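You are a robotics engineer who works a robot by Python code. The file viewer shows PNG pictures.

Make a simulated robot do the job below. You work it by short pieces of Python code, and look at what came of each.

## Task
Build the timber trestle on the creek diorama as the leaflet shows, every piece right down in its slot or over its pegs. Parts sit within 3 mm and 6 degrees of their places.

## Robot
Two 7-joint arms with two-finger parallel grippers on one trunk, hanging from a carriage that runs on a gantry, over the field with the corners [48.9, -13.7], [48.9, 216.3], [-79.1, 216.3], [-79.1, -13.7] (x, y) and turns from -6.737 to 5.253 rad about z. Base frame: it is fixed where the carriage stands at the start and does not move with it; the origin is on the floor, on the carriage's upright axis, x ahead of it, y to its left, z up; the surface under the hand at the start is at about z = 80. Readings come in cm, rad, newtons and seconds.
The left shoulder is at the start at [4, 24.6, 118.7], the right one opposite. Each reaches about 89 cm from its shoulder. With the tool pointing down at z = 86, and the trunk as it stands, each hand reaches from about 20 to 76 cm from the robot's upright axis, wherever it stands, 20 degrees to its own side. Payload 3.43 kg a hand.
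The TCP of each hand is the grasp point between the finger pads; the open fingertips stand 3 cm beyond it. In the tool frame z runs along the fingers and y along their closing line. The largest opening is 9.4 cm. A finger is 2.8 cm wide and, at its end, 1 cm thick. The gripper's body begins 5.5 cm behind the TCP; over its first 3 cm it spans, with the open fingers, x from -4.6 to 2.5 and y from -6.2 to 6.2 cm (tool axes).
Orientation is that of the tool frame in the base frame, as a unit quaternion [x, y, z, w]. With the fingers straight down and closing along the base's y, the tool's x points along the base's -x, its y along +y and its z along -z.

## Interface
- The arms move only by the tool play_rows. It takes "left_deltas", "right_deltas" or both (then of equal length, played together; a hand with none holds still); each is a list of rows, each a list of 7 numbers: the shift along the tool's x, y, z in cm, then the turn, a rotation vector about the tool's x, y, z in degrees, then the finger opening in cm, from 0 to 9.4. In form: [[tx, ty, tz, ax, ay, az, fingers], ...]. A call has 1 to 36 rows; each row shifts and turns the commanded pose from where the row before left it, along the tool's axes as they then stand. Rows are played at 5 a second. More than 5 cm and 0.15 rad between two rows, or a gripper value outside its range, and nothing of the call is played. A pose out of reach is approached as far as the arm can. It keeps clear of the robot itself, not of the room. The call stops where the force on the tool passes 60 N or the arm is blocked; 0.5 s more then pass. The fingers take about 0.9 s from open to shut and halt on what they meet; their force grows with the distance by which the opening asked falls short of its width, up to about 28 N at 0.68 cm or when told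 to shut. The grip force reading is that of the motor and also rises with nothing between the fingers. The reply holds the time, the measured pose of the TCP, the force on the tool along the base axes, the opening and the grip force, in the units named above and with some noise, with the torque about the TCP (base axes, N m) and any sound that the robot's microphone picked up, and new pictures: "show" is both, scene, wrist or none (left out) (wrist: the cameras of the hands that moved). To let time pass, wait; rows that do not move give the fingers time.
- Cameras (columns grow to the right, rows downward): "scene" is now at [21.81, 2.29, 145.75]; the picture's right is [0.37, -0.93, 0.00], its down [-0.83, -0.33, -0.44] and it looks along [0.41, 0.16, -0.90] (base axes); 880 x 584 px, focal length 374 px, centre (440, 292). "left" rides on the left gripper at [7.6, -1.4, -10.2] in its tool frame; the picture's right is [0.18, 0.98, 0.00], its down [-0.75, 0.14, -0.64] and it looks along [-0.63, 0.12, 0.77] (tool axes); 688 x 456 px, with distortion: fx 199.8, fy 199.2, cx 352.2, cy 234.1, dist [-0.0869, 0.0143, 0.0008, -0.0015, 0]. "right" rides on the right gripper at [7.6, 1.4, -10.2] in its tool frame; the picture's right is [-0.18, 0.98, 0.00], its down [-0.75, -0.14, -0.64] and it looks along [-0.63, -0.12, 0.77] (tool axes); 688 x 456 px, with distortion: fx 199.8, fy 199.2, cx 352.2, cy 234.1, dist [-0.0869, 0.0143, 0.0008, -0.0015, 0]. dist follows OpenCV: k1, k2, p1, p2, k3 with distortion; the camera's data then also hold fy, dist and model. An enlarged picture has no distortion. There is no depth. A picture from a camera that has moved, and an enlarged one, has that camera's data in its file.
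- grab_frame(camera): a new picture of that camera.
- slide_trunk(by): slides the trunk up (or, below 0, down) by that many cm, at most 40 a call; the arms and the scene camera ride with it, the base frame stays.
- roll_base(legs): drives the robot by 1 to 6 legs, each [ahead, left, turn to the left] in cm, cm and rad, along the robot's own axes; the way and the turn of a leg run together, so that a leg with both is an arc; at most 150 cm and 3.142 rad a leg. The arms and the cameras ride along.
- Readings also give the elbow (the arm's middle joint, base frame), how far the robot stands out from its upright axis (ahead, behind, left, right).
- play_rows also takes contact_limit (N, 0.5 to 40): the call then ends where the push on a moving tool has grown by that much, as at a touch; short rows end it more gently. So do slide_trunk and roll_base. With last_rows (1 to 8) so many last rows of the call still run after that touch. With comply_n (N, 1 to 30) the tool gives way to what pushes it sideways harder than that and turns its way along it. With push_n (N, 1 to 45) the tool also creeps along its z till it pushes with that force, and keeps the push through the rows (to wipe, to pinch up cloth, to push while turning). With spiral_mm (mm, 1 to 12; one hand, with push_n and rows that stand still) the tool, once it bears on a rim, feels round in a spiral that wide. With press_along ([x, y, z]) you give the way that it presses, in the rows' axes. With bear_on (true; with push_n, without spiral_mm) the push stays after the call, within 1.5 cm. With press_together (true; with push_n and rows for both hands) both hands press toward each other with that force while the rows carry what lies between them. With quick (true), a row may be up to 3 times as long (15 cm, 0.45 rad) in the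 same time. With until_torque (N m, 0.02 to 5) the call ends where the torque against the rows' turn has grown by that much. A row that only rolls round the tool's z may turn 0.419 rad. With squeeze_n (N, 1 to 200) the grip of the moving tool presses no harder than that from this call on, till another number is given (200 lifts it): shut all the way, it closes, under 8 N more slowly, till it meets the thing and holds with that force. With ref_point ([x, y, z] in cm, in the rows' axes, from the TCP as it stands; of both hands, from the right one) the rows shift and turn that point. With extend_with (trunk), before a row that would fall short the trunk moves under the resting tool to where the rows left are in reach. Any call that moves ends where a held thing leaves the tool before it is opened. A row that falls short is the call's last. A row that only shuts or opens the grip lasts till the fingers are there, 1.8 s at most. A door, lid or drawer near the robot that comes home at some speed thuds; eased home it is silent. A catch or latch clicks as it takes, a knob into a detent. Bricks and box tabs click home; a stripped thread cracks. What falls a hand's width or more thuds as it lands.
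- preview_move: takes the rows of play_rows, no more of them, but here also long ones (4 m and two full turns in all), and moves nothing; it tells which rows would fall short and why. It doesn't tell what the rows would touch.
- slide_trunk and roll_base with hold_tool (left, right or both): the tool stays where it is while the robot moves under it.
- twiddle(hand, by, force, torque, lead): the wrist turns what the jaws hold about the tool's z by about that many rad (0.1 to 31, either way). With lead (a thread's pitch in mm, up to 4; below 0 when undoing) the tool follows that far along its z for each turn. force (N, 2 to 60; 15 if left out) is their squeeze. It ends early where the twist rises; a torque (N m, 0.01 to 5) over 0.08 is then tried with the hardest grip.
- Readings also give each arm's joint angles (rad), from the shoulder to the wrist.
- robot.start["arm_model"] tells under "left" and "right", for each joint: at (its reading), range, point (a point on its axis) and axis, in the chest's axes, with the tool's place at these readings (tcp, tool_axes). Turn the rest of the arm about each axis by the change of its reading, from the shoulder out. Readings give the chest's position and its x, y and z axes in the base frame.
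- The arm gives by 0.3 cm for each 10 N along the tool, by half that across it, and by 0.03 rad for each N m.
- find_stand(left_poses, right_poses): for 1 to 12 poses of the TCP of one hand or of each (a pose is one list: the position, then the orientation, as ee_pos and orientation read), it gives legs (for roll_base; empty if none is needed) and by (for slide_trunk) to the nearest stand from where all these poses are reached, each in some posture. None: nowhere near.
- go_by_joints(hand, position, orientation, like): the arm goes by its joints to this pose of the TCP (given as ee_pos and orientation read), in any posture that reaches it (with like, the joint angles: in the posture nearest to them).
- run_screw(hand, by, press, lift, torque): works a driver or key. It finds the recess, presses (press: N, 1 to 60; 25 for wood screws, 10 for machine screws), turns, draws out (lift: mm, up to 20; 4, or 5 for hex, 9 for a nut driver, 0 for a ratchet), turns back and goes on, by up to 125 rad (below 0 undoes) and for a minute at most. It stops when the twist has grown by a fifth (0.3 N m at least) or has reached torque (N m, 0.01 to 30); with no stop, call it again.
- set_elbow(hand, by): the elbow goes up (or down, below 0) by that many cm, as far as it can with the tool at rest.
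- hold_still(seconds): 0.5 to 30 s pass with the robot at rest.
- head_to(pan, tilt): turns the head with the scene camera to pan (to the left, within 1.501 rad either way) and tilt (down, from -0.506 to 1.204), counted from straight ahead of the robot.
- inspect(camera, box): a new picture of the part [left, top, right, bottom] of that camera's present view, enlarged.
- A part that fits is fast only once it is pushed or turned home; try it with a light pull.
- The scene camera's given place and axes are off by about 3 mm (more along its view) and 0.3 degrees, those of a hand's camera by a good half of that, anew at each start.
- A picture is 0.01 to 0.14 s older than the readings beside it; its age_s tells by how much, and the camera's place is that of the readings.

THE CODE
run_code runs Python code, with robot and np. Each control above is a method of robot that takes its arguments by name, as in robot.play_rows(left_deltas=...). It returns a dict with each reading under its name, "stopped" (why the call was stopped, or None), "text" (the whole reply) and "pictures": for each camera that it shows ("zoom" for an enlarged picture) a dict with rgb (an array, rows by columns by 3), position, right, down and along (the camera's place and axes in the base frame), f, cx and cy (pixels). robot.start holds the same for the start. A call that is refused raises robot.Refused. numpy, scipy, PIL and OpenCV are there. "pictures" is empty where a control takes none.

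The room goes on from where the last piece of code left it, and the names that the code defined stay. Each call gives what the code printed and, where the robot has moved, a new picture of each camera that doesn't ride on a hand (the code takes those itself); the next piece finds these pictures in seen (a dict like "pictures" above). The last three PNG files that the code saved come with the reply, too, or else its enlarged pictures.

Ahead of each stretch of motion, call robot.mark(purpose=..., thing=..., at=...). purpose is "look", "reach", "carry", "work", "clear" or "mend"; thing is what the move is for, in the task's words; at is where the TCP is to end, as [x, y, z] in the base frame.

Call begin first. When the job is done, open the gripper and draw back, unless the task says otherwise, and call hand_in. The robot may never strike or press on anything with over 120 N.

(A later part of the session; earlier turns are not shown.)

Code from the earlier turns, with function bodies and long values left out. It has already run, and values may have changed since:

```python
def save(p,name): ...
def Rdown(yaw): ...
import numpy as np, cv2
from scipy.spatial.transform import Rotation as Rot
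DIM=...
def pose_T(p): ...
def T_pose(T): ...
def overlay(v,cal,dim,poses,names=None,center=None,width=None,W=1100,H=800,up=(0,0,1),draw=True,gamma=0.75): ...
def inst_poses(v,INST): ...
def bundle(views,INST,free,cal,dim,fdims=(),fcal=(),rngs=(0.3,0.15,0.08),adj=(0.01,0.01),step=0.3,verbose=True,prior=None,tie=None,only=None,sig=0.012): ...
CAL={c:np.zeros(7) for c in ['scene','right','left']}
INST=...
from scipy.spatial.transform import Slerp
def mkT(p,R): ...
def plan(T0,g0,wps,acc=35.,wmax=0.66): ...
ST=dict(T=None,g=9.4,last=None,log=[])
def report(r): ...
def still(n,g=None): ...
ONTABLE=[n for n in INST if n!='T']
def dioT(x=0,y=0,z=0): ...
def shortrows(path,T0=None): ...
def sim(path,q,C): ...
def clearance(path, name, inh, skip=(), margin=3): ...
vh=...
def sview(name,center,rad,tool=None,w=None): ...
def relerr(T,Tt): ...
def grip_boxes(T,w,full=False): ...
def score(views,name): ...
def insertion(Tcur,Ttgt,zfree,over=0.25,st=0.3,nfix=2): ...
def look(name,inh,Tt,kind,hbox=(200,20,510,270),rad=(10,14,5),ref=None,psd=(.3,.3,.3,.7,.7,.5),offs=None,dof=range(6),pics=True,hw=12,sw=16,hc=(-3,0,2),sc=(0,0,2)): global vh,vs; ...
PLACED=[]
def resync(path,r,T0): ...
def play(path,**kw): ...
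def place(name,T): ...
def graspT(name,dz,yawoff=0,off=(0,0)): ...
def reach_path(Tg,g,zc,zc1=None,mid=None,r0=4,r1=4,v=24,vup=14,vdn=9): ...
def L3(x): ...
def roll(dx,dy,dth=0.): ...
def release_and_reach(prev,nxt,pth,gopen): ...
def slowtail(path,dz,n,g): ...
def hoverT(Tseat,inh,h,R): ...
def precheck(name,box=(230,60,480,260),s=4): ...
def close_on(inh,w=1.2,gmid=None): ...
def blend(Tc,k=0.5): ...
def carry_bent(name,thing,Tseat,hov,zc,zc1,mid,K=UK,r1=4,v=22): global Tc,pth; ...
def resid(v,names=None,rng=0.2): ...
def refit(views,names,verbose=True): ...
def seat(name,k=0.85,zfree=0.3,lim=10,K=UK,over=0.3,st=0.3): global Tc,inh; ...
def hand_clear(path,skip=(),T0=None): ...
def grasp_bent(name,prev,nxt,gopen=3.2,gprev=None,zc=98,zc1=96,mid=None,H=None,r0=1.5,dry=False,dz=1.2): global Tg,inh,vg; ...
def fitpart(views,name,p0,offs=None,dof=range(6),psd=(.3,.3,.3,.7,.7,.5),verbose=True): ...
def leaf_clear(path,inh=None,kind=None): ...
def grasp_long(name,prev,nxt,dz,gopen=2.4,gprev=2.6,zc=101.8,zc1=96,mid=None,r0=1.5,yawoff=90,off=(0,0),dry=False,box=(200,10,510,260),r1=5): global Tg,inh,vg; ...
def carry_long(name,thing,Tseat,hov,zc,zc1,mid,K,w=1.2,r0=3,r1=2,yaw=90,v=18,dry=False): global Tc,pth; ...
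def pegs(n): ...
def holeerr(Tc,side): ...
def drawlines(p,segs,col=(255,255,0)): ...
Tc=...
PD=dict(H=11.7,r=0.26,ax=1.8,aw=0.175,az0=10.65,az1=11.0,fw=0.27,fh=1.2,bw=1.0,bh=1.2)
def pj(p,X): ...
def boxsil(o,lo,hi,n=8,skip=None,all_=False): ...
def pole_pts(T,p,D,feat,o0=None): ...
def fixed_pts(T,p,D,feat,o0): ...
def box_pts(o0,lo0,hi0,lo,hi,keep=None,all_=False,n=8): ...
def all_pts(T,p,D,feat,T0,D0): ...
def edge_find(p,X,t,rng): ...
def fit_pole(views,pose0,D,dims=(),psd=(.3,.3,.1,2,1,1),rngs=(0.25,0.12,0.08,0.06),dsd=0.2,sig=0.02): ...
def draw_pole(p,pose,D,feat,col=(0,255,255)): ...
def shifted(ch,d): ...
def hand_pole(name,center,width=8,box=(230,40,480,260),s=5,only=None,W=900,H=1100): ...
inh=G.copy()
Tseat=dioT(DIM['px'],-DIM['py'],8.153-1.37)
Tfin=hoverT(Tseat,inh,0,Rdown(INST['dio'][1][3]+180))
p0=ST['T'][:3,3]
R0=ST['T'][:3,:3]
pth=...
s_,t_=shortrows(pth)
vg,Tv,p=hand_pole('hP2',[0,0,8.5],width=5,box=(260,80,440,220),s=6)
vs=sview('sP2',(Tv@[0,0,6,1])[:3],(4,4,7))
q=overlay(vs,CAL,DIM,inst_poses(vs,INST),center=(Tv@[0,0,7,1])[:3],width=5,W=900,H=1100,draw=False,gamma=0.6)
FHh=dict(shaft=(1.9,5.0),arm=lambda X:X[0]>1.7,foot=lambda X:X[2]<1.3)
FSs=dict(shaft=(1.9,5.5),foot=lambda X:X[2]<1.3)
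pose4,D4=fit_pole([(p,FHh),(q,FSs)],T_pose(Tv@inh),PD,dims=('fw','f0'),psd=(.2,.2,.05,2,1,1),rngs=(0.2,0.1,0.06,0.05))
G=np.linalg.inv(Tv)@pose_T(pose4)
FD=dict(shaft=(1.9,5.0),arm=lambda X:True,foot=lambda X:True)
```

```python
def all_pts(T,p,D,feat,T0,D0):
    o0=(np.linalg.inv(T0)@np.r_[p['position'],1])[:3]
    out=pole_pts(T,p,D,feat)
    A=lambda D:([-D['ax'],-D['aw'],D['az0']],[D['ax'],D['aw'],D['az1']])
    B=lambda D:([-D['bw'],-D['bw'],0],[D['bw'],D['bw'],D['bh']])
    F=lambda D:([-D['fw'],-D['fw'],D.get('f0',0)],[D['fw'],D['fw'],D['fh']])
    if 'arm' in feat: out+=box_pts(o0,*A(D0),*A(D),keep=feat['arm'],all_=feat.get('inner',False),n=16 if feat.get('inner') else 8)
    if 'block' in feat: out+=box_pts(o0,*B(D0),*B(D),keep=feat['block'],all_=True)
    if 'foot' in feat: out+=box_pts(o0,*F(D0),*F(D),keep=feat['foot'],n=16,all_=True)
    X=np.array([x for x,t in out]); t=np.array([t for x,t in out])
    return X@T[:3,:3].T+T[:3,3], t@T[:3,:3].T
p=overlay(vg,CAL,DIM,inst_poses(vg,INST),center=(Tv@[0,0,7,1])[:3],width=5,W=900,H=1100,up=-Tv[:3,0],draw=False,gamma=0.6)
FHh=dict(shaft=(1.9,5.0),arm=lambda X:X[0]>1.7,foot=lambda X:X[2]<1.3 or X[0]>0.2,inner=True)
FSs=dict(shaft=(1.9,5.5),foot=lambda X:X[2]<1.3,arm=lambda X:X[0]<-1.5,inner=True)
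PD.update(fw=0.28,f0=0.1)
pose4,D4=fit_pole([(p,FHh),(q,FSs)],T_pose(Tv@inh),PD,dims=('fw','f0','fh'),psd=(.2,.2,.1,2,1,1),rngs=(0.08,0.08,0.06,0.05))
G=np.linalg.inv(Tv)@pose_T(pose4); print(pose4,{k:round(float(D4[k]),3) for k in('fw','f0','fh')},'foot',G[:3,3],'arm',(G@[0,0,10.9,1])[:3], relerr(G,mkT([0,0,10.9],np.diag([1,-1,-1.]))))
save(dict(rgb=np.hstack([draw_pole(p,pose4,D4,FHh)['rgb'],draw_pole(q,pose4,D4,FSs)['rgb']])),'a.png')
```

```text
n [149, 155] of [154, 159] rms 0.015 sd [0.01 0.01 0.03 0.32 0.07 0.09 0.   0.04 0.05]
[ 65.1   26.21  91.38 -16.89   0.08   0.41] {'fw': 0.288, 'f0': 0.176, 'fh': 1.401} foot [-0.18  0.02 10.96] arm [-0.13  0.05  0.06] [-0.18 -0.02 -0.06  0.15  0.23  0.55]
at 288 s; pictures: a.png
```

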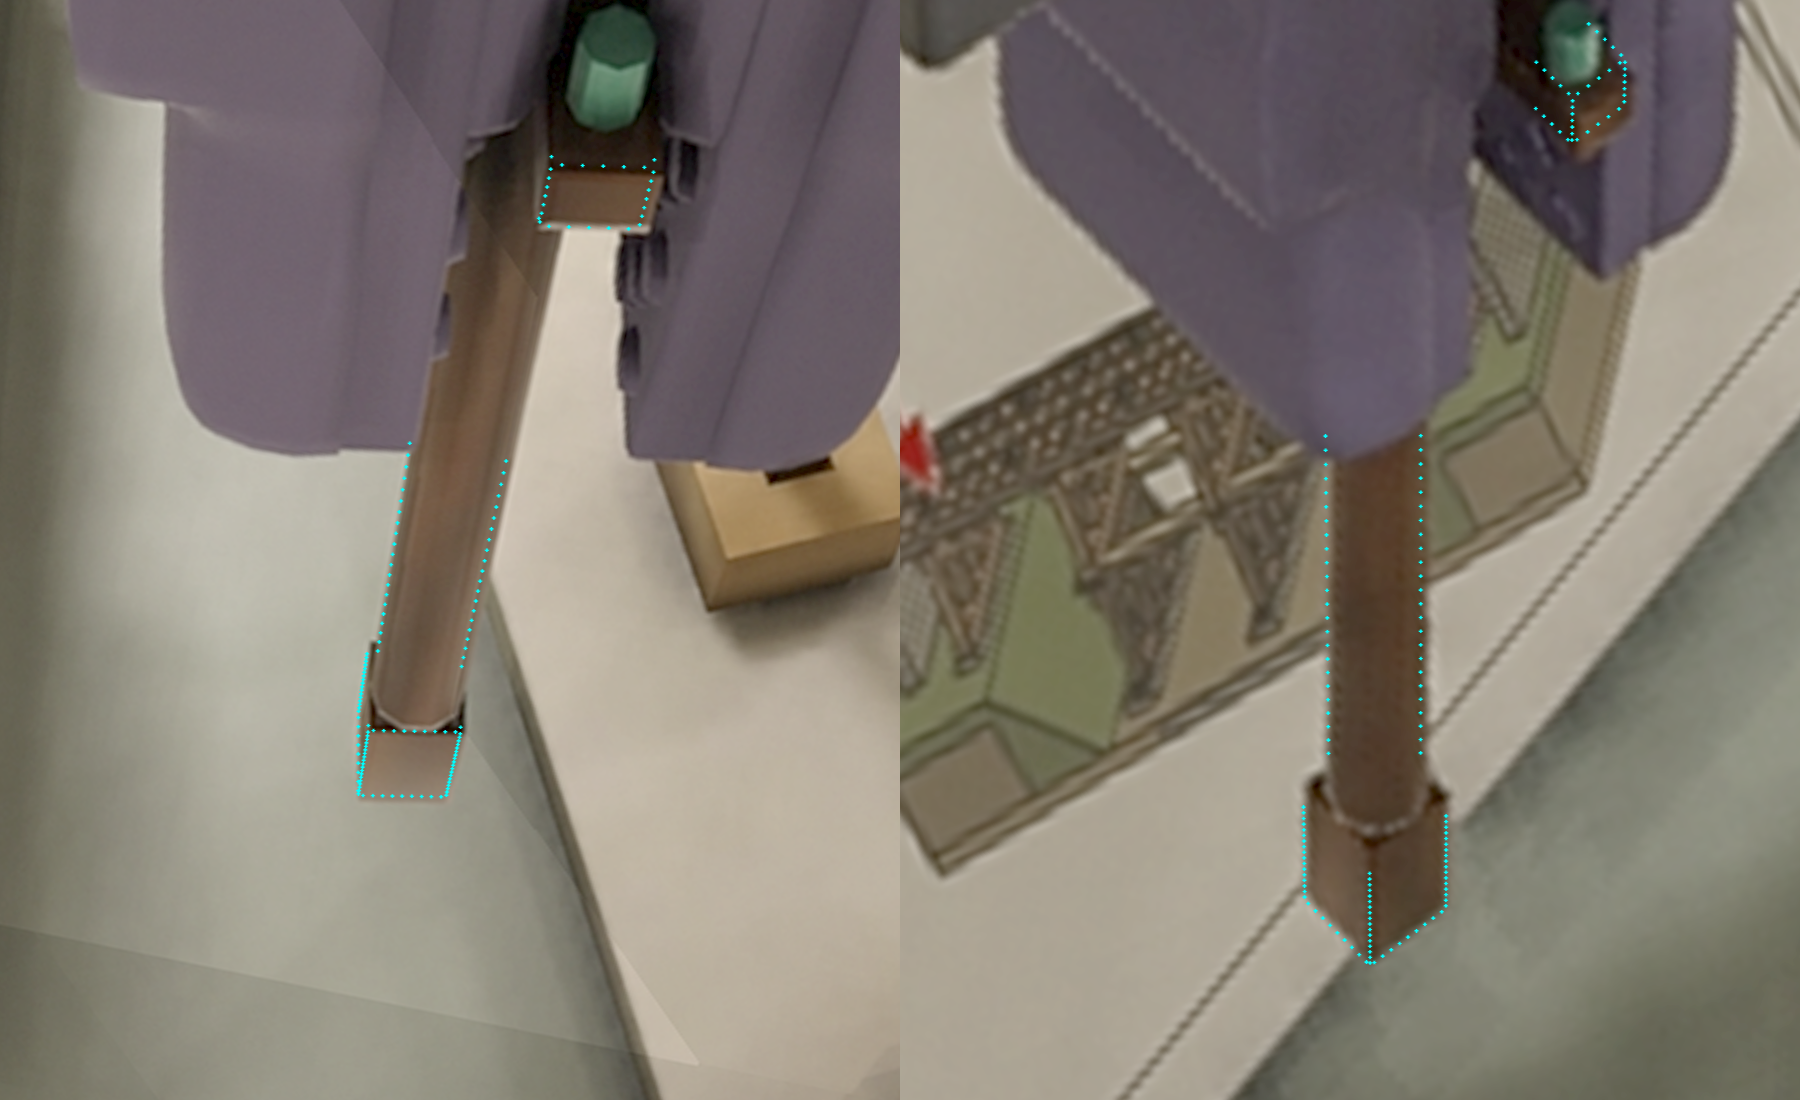

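```python
PD.update(fw=0.284,f0=0.17,fh=1.4); inh=G.copy()
r=roll(-4.5,-15)
print(np.round(np.linalg.inv(dioT())@ST['T'][:,3],2))
Tseat=dioT(DIM['px'],-DIM['py'],8.153-1.38)
def hover_pole(Tseat,inh,h):
    # tool pose that puts the pole (as it is held) upright over its seat
    return Tseat@mkT([0,0,h],np.eye(3))@np.linalg.inv(inh)
Tt=hover_pole(Tseat,inh,2.35+0.9); print(T_pose(Tt), relerr(Tt,mkT(Tt[:3,3],Rdown(INST['dio'][1][3]+180))))
pth=slowtail(plan(ST['T'],0.0,[dict(p=dioT(7.6,-15,21.8)[:3,3],r=6,v=18),dict(p=Tt[:3,3]+[0,0,0.5],R=Tt[:3,:3],r=1,v=12),dict(p=Tt[:3,3],v=5)]),0.9,4,0)
for T,g in pth: print(np.round((np.linalg.inv(dioT())@T@inh)[:3,3],2),end=' ')
print(); print(hand_clear(pth)); print(leaf_clear(pth)); s_,t_=shortrows(pth); print(len(pth),t_[:100])
```

```text
[ 14.98  49.95 145.86] 0.20820181540774435
t=289.5 stop=None pos=[ 60.68  11.17 102.32] err=[0.11 0.22 0.15] rot=[-0.08  0.24  0.21] F=[ 0.3  0.7 -1.1] M=[0. 0. 0.] w=0.73 gf=22.9 q=[ 1.16  1.36 -1.64  1.77 -1.12 -0.17 -0.69]
[ 8.25 12.16 21.85  1.  ]
[ 48.43 -20.46 101.3  -18.09 179.85  -0.23] [ 0.    0.    0.   -0.15  0.23  0.55]
[ 8.05 11.45 10.89] [ 8.01  9.4  10.89] [ 7.93  6.09 10.88] [ 7.85  2.53 10.88] [ 7.77 -1.03 10.87] [ 7.69 -4.6  10.86] [ 7.61 -8.16 10.86] [  7.5  -11.72  10.84] [  7.28 -14.62  10.8 ] [  6.98 -16.97  10.74] [  6.5  -19.29  10.63] [  6.09 -21.11  10.47] [  6.   -21.5   10.02] [  6.  -21.5   9.8] [  6.   -21.5    9.57] [  6.   -21.5    9.35] [  6.   -21.5    9.12] 
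4.3D1 4.2D1 4.1D2 4.0D2 4.0D2 3.9D2 3.8D2 3.8D3 3.6D3 3.3D3 2.9D3 2.4D3 2.1D3 2.0D3 1.8W1 1.7W1 1.5W1
[12.  12.4 13.2 14.  14.8 15.6 16.4 17.2 18.  19.  20.2 21.3 21.3 21.2 21.1 21.  20.9]
17 every row is in reach
at 289 s; pictures: scene
```

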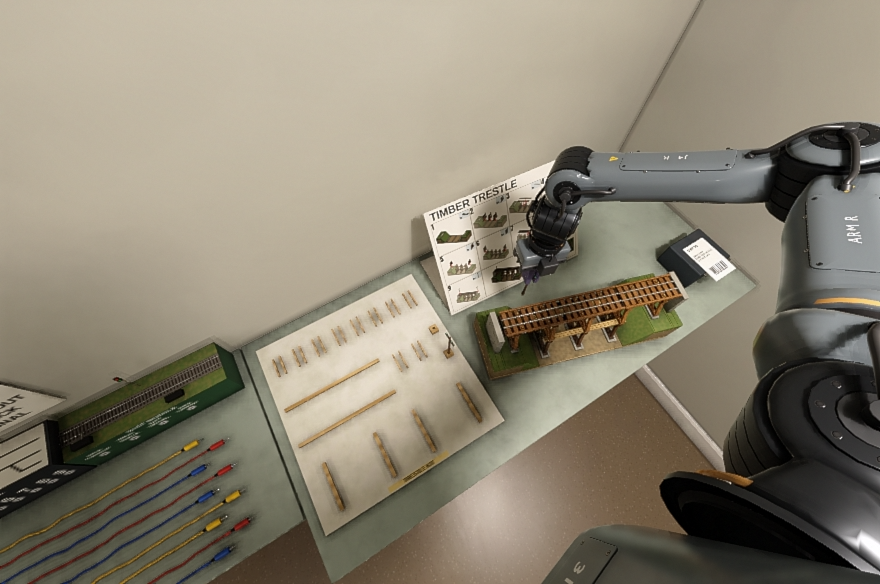

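```python
r=play(pth)
FHh=dict(shaft=(1.9,4.8),arm=lambda X:X[0]>1.7,foot=lambda X:X[2]<1.3 or X[0]>0.2,inner=True)
def hole_segs(Ts):
    z=8.153; c=(np.linalg.inv(dioT())@Ts)[:3,3]; h=DIM['ph']; P=[dioT(c[0]+a*h,c[1]+b_*h,z)[:3,3] for a,b_ in((1,1),(1,-1),(-1,-1),(-1,1))]
    return [(P[i],P[(i+1)%4]) for i in range(4)]
def look_pole(name,feat=FHh,psd=(.08,.08,.02,.5,.3,.3),out='a.png'):
    global vh,Tc,pw
    vh,Tv,pw=hand_pole(name,[0,0,7.5],width=6,box=(210,20,500,250),s=5)
    pose,_=fit_pole([(pw,feat)],T_pose(Tv@inh),PD,psd=psd,rngs=(0.08,0.06,0.05))
    Tc=pose_T(pose); print('err',relerr(Tc,Tseat),'in tool',(np.linalg.inv(Tv)@Tc)[:3,3],'tool err',relerr(Tv,ST['T']))
    a=drawlines(draw_pole(pw,pose,PD,feat),hole_segs(Tseat))
    b=overlay(vh,CAL,DIM,inst_poses(vh,INST),center=(Tv@[-2,0,9,1])[:3],width=20,W=1000,H=1100,up=-Tv[:3,0])
    save(dict(rgb=np.hstack([a['rgb'],b['rgb']])),out)
look_pole('hP2b')
```

```text
t=293.1 stop=None pos=[ 48.66 -20.33 100.66] err=[0.23 0.13 0.26] rot=[-0.24  0.24  0.6 ] F=[-0.3  0.6 -0.1] M=[ 0.02 -0.01 -0.01] w=0.73 gf=22.6 q=[ 0.9   1.67 -1.75  1.24 -0.77  0.3  -1.36]
   | right joints allow a turn about the tool's z of: [4.363, -1.571]
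adj [ 0.12  0.    0.04 -0.05  0.01 -0.02]
n [145] of [151] rms 0.025 sd [0.01 0.01 0.02 0.52 0.12 0.1 ]
err [ 0.33  0.14  2.69 -0.47 -0.06  0.29] in tool [-0.14  0.03 10.95] tool err [ 0.29 -0.2  -0.34 -0.29 -0.01 -0.49]
at 293 s; pictures: scene, a.png
```

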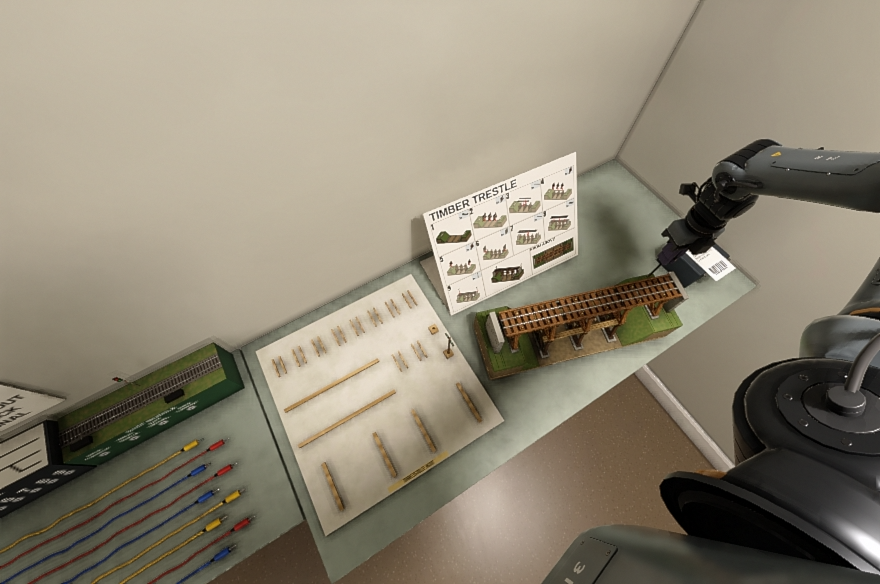

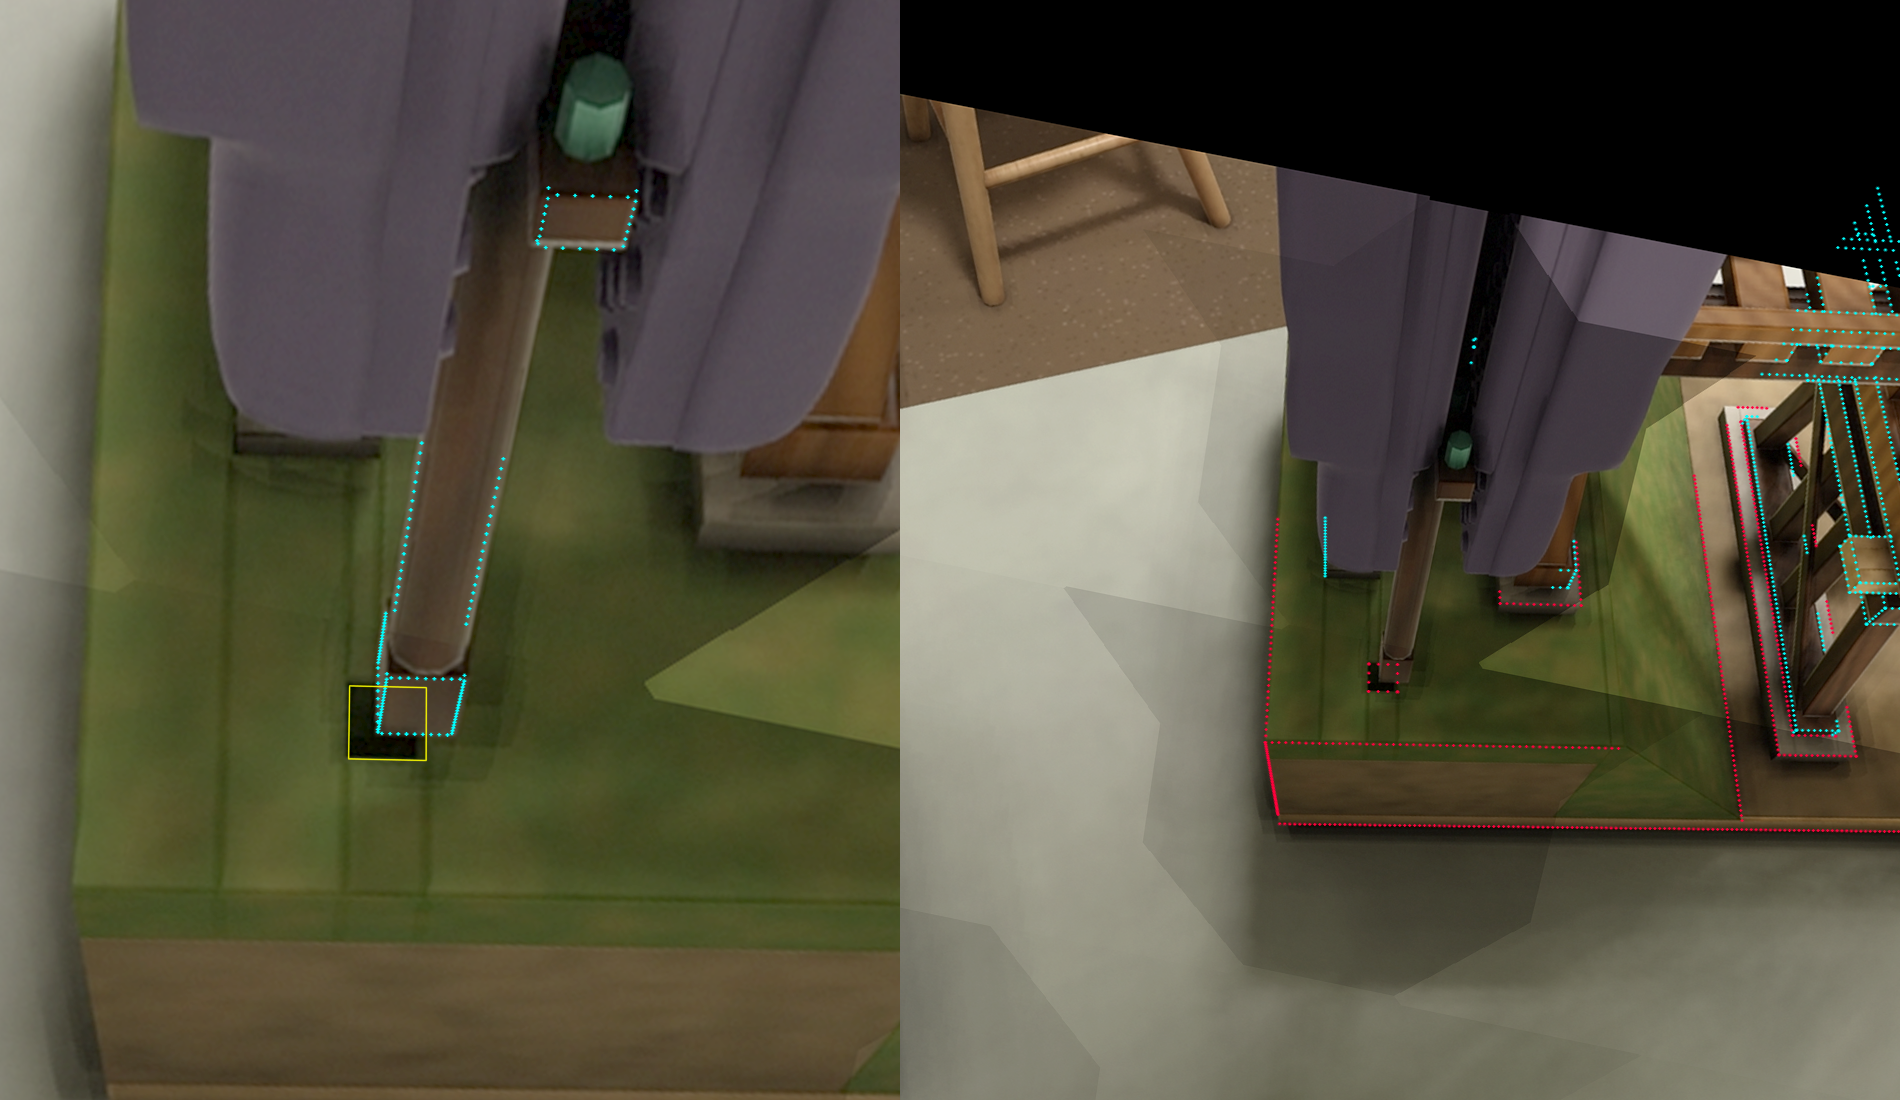

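```python
def approach(k,h1,n=3):
    Tb=blend(Tc,k); Gq=np.linalg.inv(Tb)@ST['T']; Ta=Tseat@mkT([0,0,h1],np.eye(3))
    sl=Slerp([0,1],Rot.from_matrix([Tb[:3,:3],Ta[:3,:3]])); path=[]
    for i in range(1,n+1):
        a=i/n; b_=min(1,a*1.5); P=Tb[:3,3]*(1-b_)+b_*Ta[:3,3]; P[2]=Tb[2,3]*(1-a)+a*Ta[2,3]; path.append((mkT(P,sl(b_).as_matrix())@Gq,0.0))
    return path
pth=approach(0.75,1.85)
print([np.round(relerr(T,ST['T']),2) for T,g in pth])
r=play(pth)
look_pole('hP2c')
```

```text
[array([-0.12,  0.09,  0.28,  0.2 , -0.04,  0.09]), array([-0.24,  0.18,  0.56,  0.39, -0.07,  0.17]), array([-0.24,  0.17,  0.84,  0.39, -0.07,  0.17])]
t=294.0 stop=None pos=[ 48.42 -20.52  99.79] err=[0.27 0.03 0.23] rot=[-0.2   0.11  0.2 ] F=[ 0.9 -0.1 -0.3] M=[ 0.   -0.02  0.05] w=0.73 gf=22.7 q=[ 0.89  1.66 -1.78  1.22 -0.72  0.32 -1.34]
   | right joints allow a turn about the tool's z of: [4.363, -1.571]
adj [ 0.09 -0.02 -0.03  0.   -0.07  0.04]
n [143] of [151] rms 0.022 sd [0.01 0.01 0.02 0.81 0.15 0.1 ]
err [ 0.08  0.09  1.77 -0.05 -0.07 -0.82] in tool [-0.14  0.01 10.95] tool err [ 0.28 -0.23 -0.25 -0.24  0.06 -0.17]
at 294 s; pictures: scene, a.png
```

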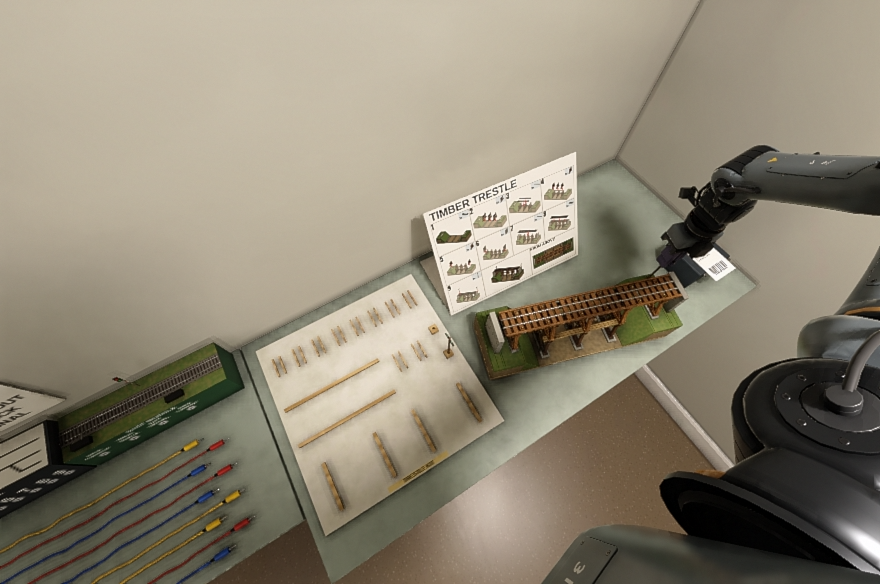

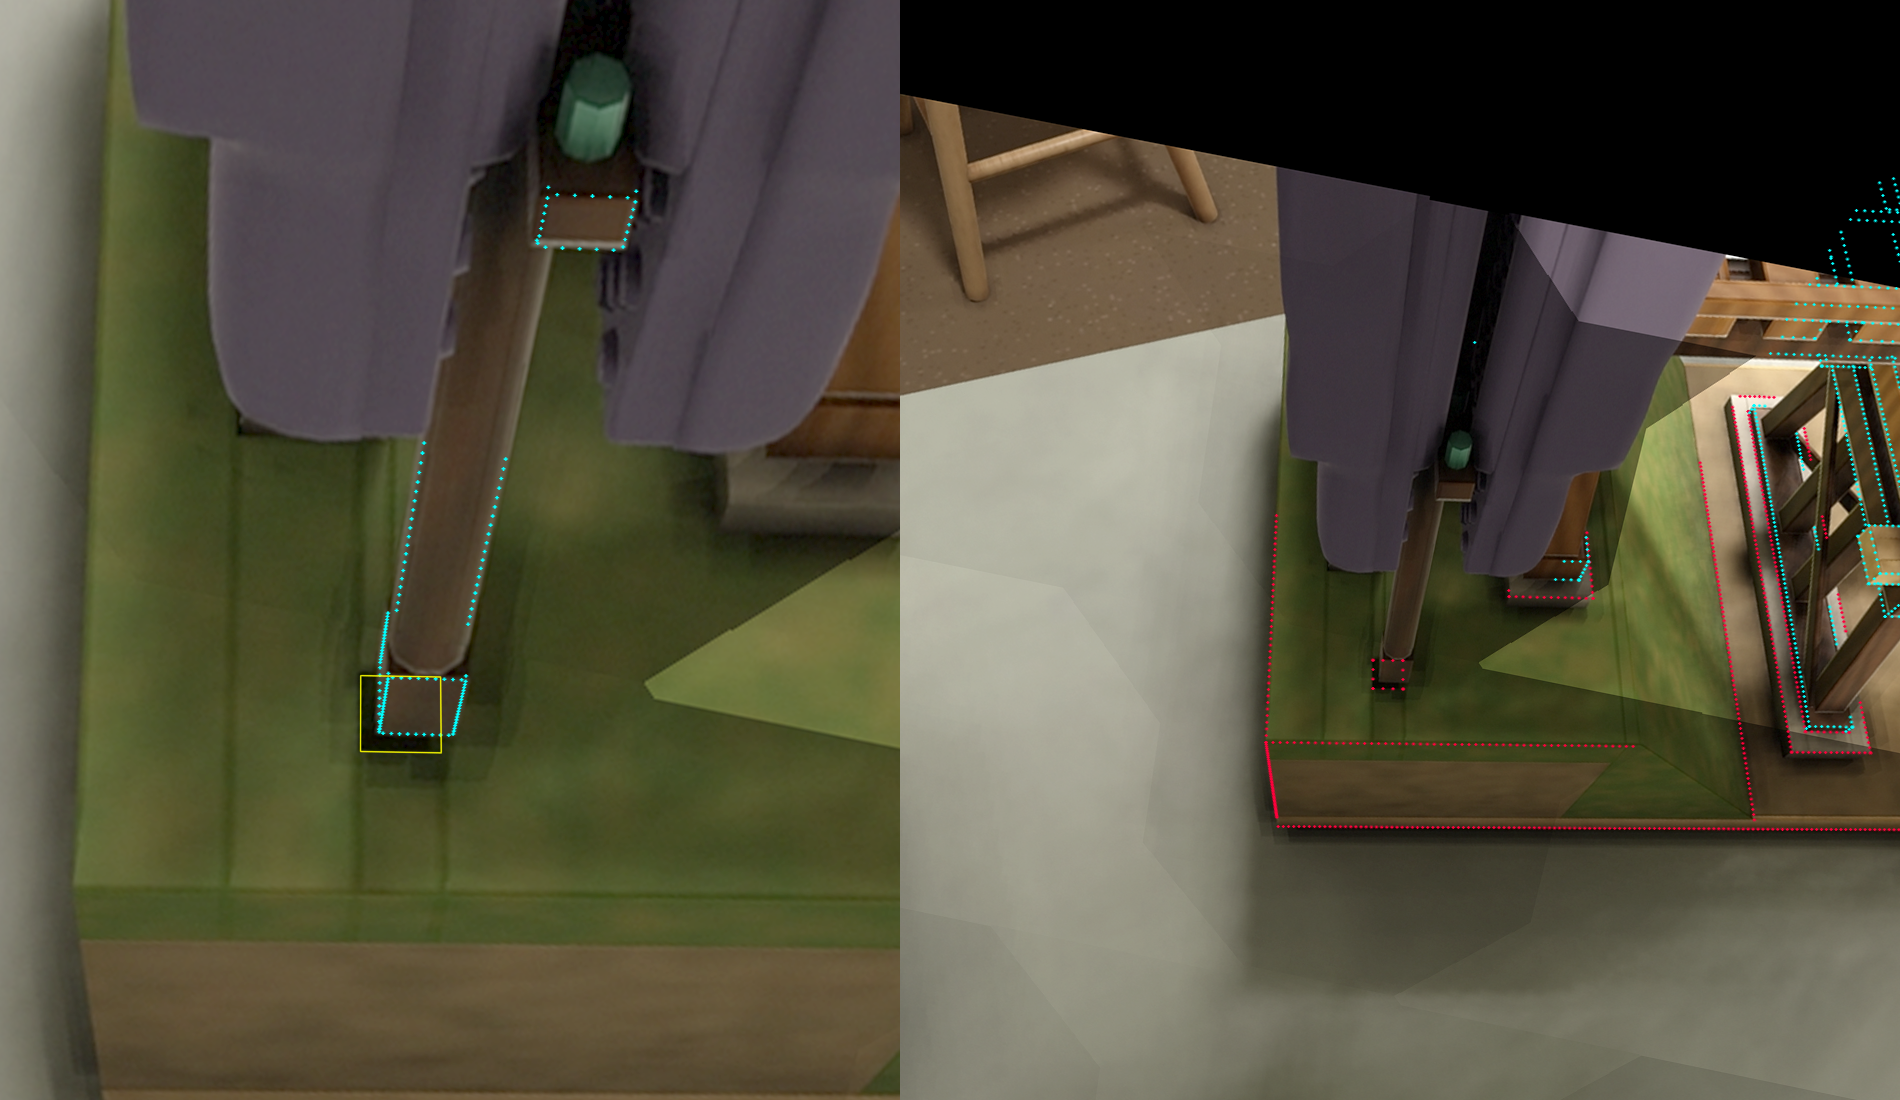

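```python
def insert_pole(dx,dy,h,over=0.45,lim=6,st=0.25):
    R=dioT()[:3,:3]; p0=ST['T'][:3,3]; R0=ST['T'][:3,:3]
    path=[(mkT(p0+R@[dx*0.7,dy*0.7,-0.05],R0),0.0),(mkT(p0+R@[dx,dy,-0.15],R0),0.0)]
    n=int(np.ceil((h+over-0.15)/st))
    path+=[(mkT(p0+R@[dx,dy,-z],R0),0.0) for z in np.linspace(0.15,h+over,n+1)[1:]]
    return play(path,contact_limit=lim)
r=insert_pole(-0.065,-0.085,1.77)
FIn=dict(shaft=(1.9,4.8),arm=lambda X:X[0]>1.7,foot=lambda X:X[2]>1.39 and X[0]>0.2,inner=True)
look_pole('hP2d',feat=FIn)
```

```text
t=296.7 stop=stopped in row 11 (right hand): the force on the tool changed by as much as was asked; the commanded pose now lies on the row's line, as far along as the tool got pos=[ 48.37 -20.44  98.09] err=[0.31 0.18 0.  ] rot=[-0.31  0.13  0.2 ] F=[0.6 0.  0.1] M=[0.01 0.01 0.02] w=0.73 gf=22.4 q=[ 0.86  1.62 -1.81  1.19 -0.66  0.34 -1.31]
   | right joints allow a turn about the tool's z of: [4.363, -1.571]
   | stopped in row 11 (right hand): the force on the tool changed by as much as was asked; the commanded pose now lies on the row's line, as far along as the tool got
adj [ 0.06  0.02 -0.06  0.05 -0.01  0.04]
n [75] of [78] rms 0.012 sd [0.02 0.01 0.02 0.46 0.14 0.12]
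err [-0.05  0.04  0.08  0.02  0.33  0.01] in tool [-0.22  0.01 10.95] tool err [ 0.3  -0.28 -0.03 -0.31  0.02 -0.17]
at 297 s; pictures: scene, a.png
```

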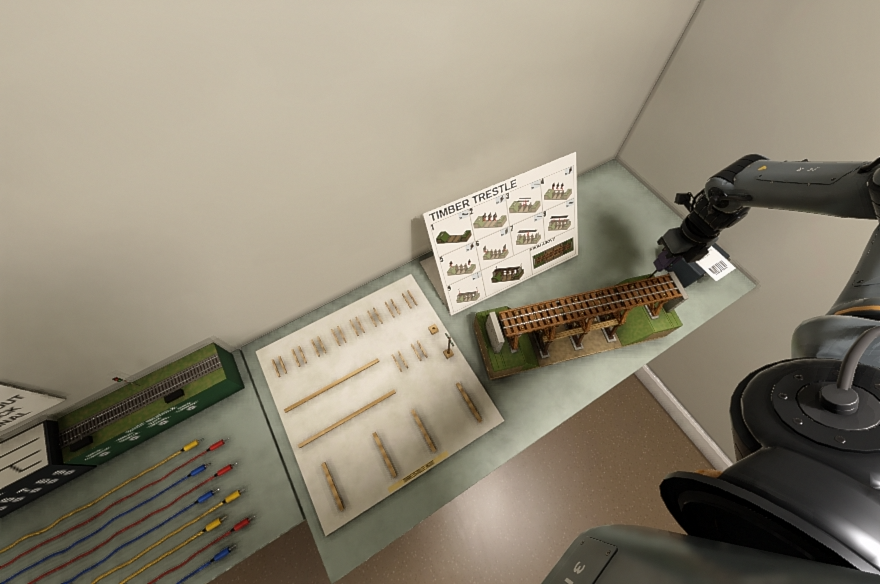

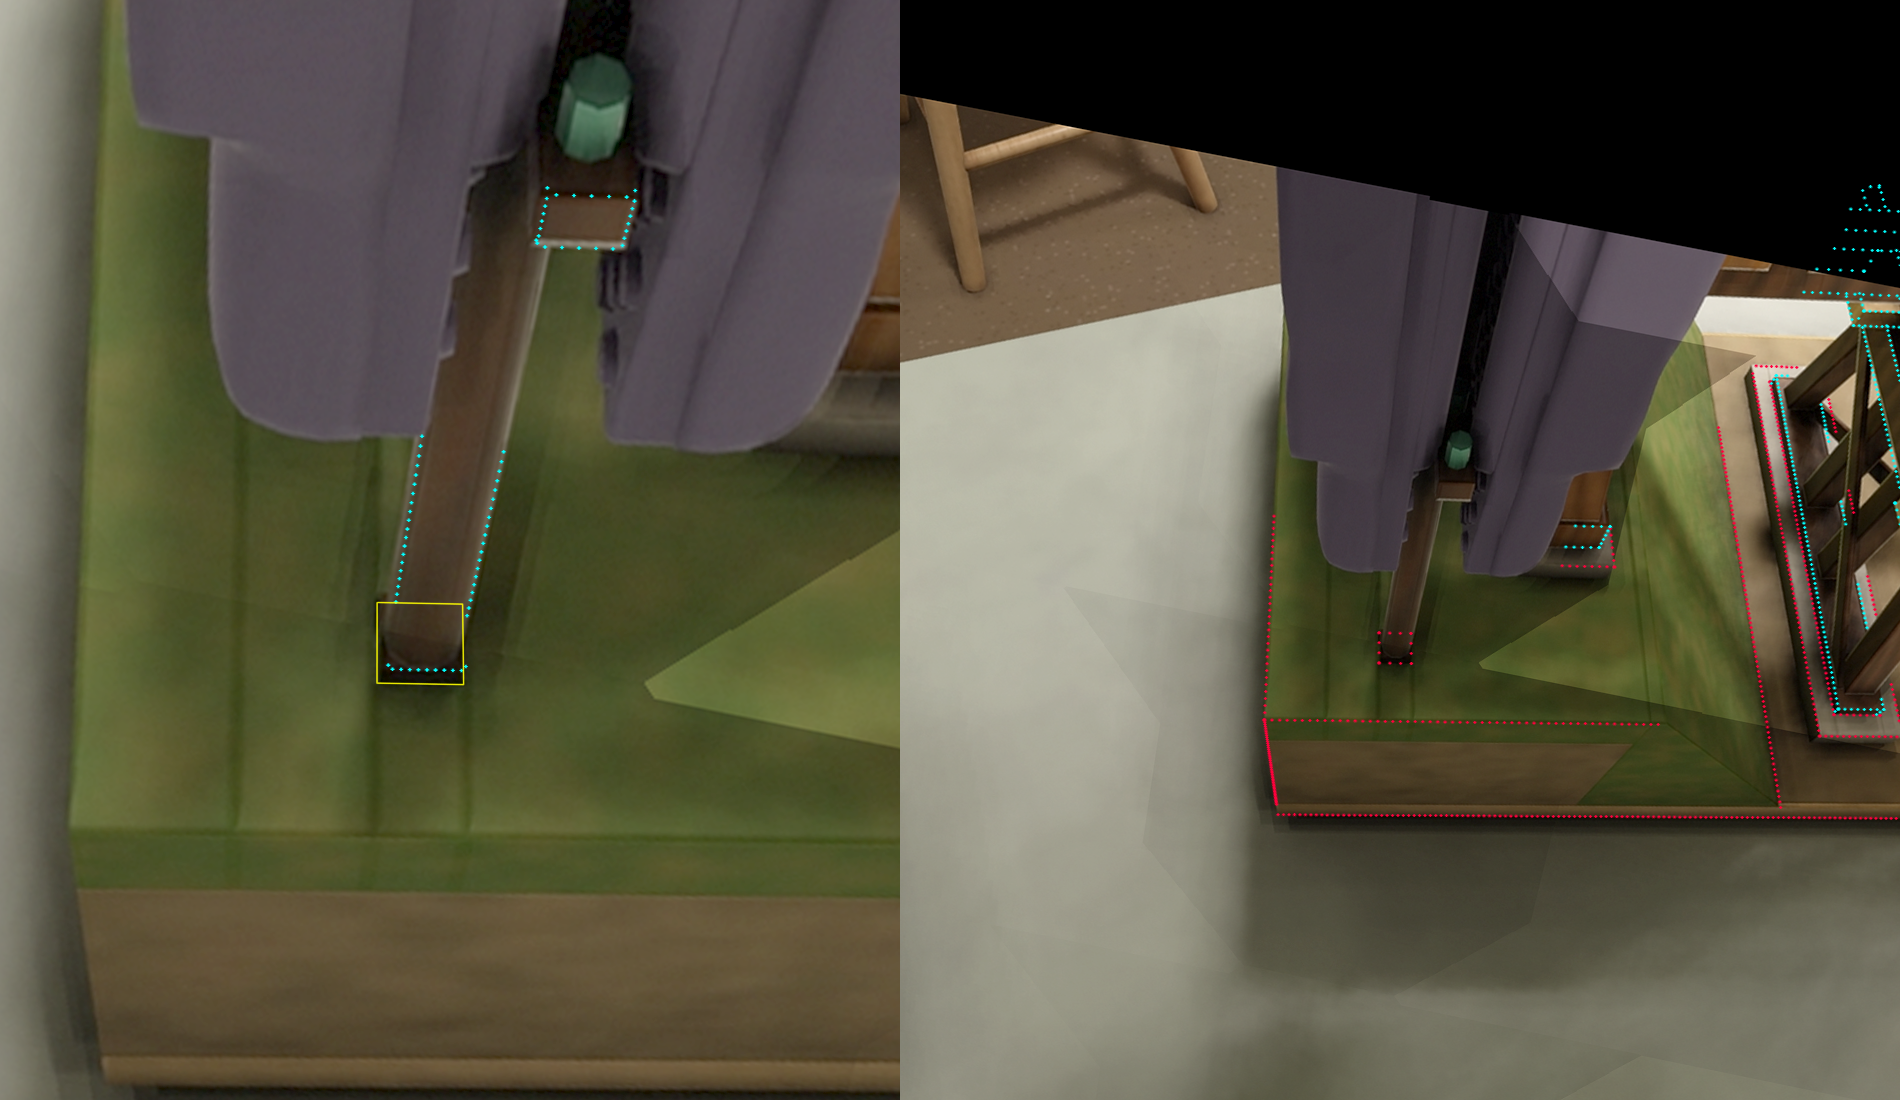

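```python
place('P2',Tseat)
Tg=graspT('P1',11.95+3+0.9,yawoff=180); Tg[:3,3]-=[0.1,0.08,0]
pth=reach_path(Tg,2.4,104.8,101.5,r0=1.2,r1=3,v=24,vup=11,vdn=9,mid=[dioT(5.5,20,22.8)[:3,3]])
for T,g in pth: print(np.round((np.linalg.inv(dioT())@T)[:3,3],1),end=' ')
s_,t_=shortrows(pth); print(); print(len(pth),t_[:200]); print(hand_clear(pth)); print(leaf_clear(pth))
```

```text
[  5.8 -21.7  18.4] [  5.8 -21.7  20.2] [  5.8 -21.7  22.3] [  5.8 -21.5  24. ] [  5.8 -20.2  24.4] [  5.8 -17.6  24.3] [  5.8 -13.6  24.2] [ 5.7 -9.1 24. ] [ 5.7 -4.5 23.8] [ 5.7  0.1 23.6] [ 5.6  4.7 23.4] [ 5.6  9.2 23.2] [ 5.5 13.8 23. ] [ 5.1 18.4 22.7] [ 4.3 22.9 22.4] [ 3.  27.1 21.9] [ 1.9 30.2 21.4] [ 1.3 31.8 20.3] [ 1.1 32.4 18.7] [ 1.1 32.4 17.1] [ 1.1 32.4 16.4] 
21 every row is in reach
0.7P2 0.7P2 0.8P2 1.4P2 2.4P2 2.6P2 3.6P2 4.2D2 4.0D2 3.8D2 3.6D2 3.4D1 3.1D1 2.8D1 2.4D1 2.3D1 3.7W2 4.7P1 3.2P1 1.7P1 1.2P1
[20.5 21.4 22.4 23.1 22.6 21.5 20.4 19.4 18.3 17.3 16.3 15.3 14.4 13.7 13.2 13.1 13.1 12.7 12.1 11.3 10.9]
at 297 s; pictures: scene
```

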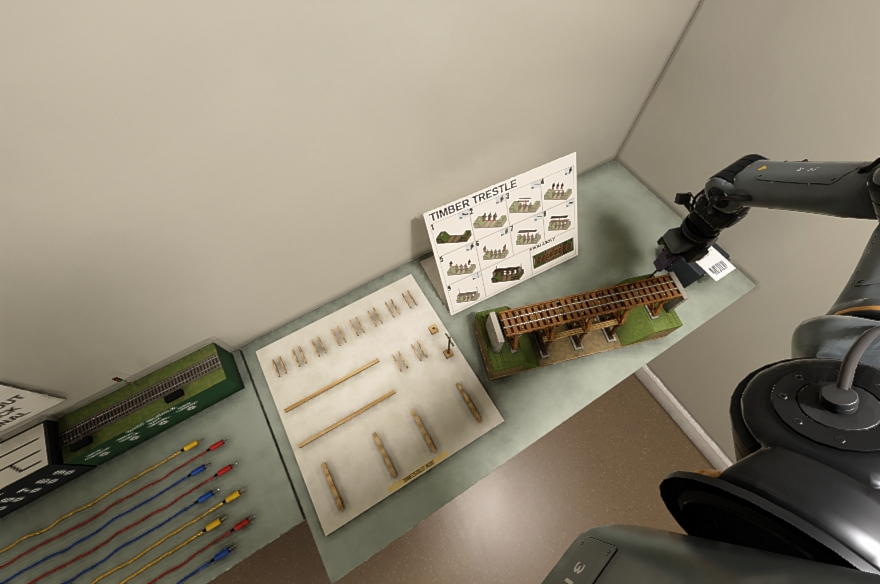

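```python
robot.mark(purpose='clear',thing='first pole',at=L3(ST['T'][:3,3]+[0,0,7]))
play(still(1,2.4))
FO=dict(shaft=(1.9,5.0),top=1,arm=lambda X:X[0]>0.6,inner=True)
vh,Tv,pw=hand_pole('oP2',[0,0,4],width=7,box=(210,20,500,250))
pose,_=fit_pole([(pw,FO)],T_pose(Tseat),PD,psd=(.04,.04,.05,2,2,2),rngs=(0.2,0.1,0.06))
print('err',relerr(pose_T(pose),Tseat))
save(drawlines(draw_pole(pw,pose,PD,FO),hole_segs(Tseat)),'a.png')
```

```text
t=297.4 stop=None pos=[ 48.44 -20.42  98.11] err=[0.38 0.2  0.02] rot=[-0.31  0.13  0.2 ] F=[ 0.1  0.7 -0.2] M=[-0.05  0.03  0.01] w=2.37 gf=0.1 q=[ 0.86  1.62 -1.8   1.19 -0.67  0.34 -1.31]
   | right_mean force: [-0.34, -0.21, -0.02]
   | right joints allow a turn about the tool's z of: [4.363, -1.571]
adj [ 0.04 -0.05 -0.07  0.13 -0.02 -0.  ]
n [129] of [132] rms 0.014 sd [0.05 0.03 0.1  0.63 0.14 0.41]
err [ 0.01  0.02  0.18  0.25  0.2  -0.62]
at 298 s; pictures: scene, a.png
```

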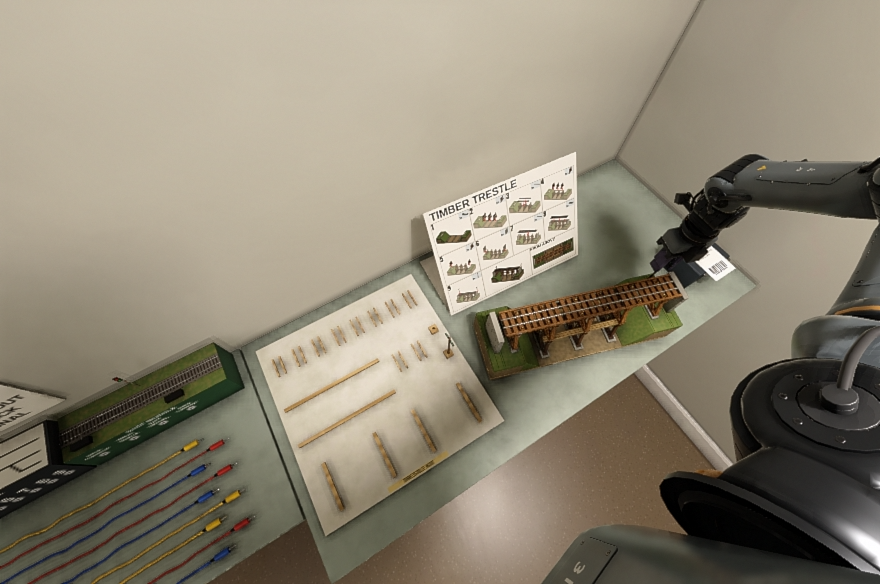

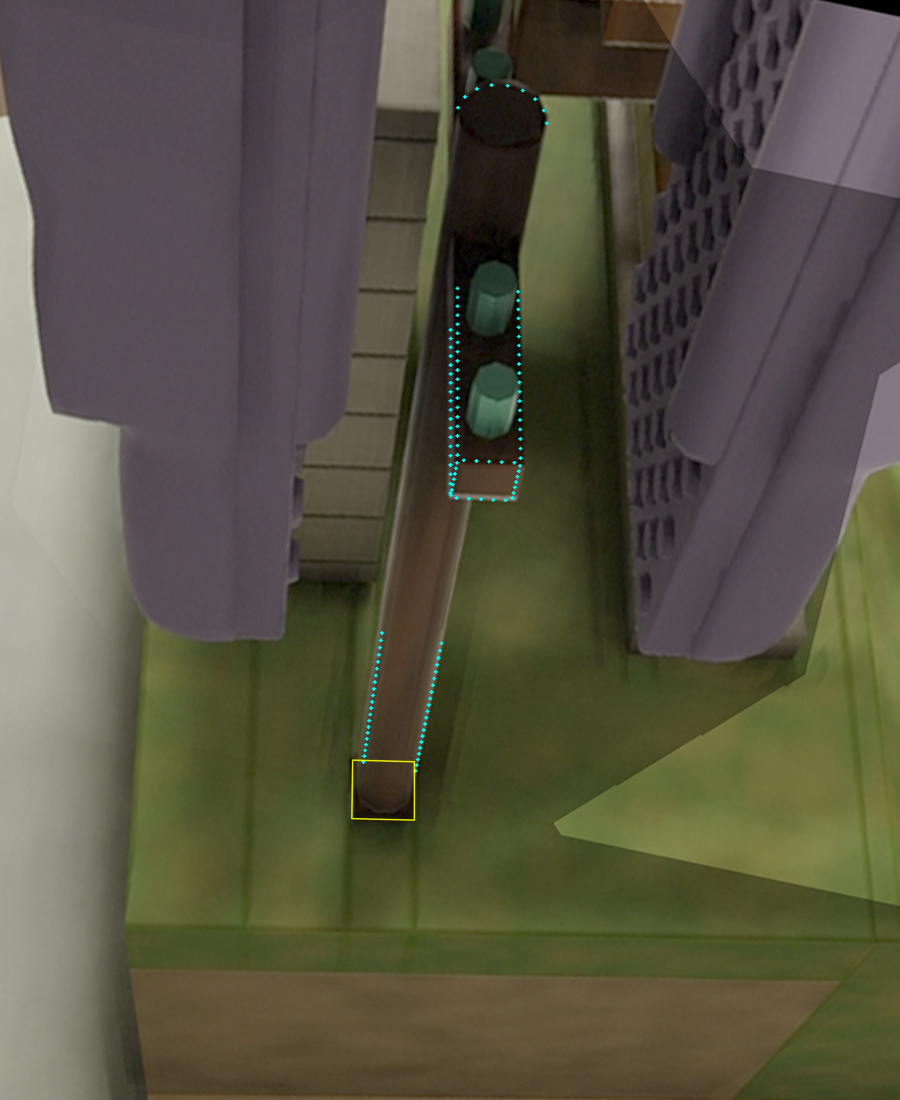

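```python
robot.mark(purpose='reach',thing='second pole',at=L3(graspT('P1',10.95,yawoff=180)[:3,3]))
r=play(pth)
vg,Tv,p=hand_pole('gP1',[0,0,7],width=9,box=(230,40,480,260))
FH=dict(shaft=(1.8,6.0),top=1,arm=lambda X:X[0]>0.5,block=lambda X:X[0]>-0.9)
pose_,_=fit_pole([(p,FH)],np.r_[INST['P1'][1][:2],80.93,INST['P1'][1][3:]],PD,psd=(.3,.3,.05,2,.2,.2),rngs=(0.2,0.1,0.06))
print(pose_,'arm in tool',(np.linalg.inv(Tv)@pose_T(pose_)@[0,0,10.9,1])[:3],'tool err',relerr(Tv,ST['T']),Tv[:3,3]-ST['T'][:3,3])
vs=sview('sP2r',Tseat[:3,3]+[0,0,7],(6,8,7))
bundle([vs],INST,{},CAL,DIM,rngs=(0.3,0.15,0.08,0.05),adj=(0.03,0.03),step=0.2,verbose=False,only=['dio']+[n for n in PLACED if n!='P2']); print(vs.adj)
q=overlay(vs,CAL,DIM,inst_poses(vs,INST),center=Tseat[:3,3]+[0,0,8],width=9,W=900,H=1100,draw=False,gamma=0.6)
FS2=dict(shaft=(7,9.8),top=1,arm=lambda X:abs(X[0])>0.5)
save(dict(rgb=np.hstack([draw_pole(p,pose_,PD,FH)['rgb'],draw_pole(q,T_pose(Tseat),PD,FS2)['rgb']])),'a.png')
```

```text
t=302.3 stop=None pos=[60.   32.58 96.61] err=[ 0.18  0.19 -0.14] rot=[-0.11  0.34  0.13] F=[-0.1  0.  -0.6] M=[ 0.   -0.01 -0.02] w=2.37 gf=0.0 q=[ 1.08  0.86 -1.63  1.74 -1.19 -0.38 -0.53]
   | right joints allow a turn about the tool's z of: [3.665, -2.618]
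adj [ 0.25  0.08  0.16 -0.07 -0.05 -0.01]
n [187] of [189] rms 0.006 sd [0.01 0.01 0.04 0.33 0.06 0.11]
[59.91 32.49 80.93 -0.54 -0.05 -0.01] arm in tool [-0.09  0.07  4.81] tool err [ 0.19 -0.19  0.11 -0.1  -0.19 -0.1 ] [ 0.19  0.18 -0.11]
[ 0.01  0.02  0.    0.   -0.   -0.02]
at 302 s; pictures: scene, a.png
```

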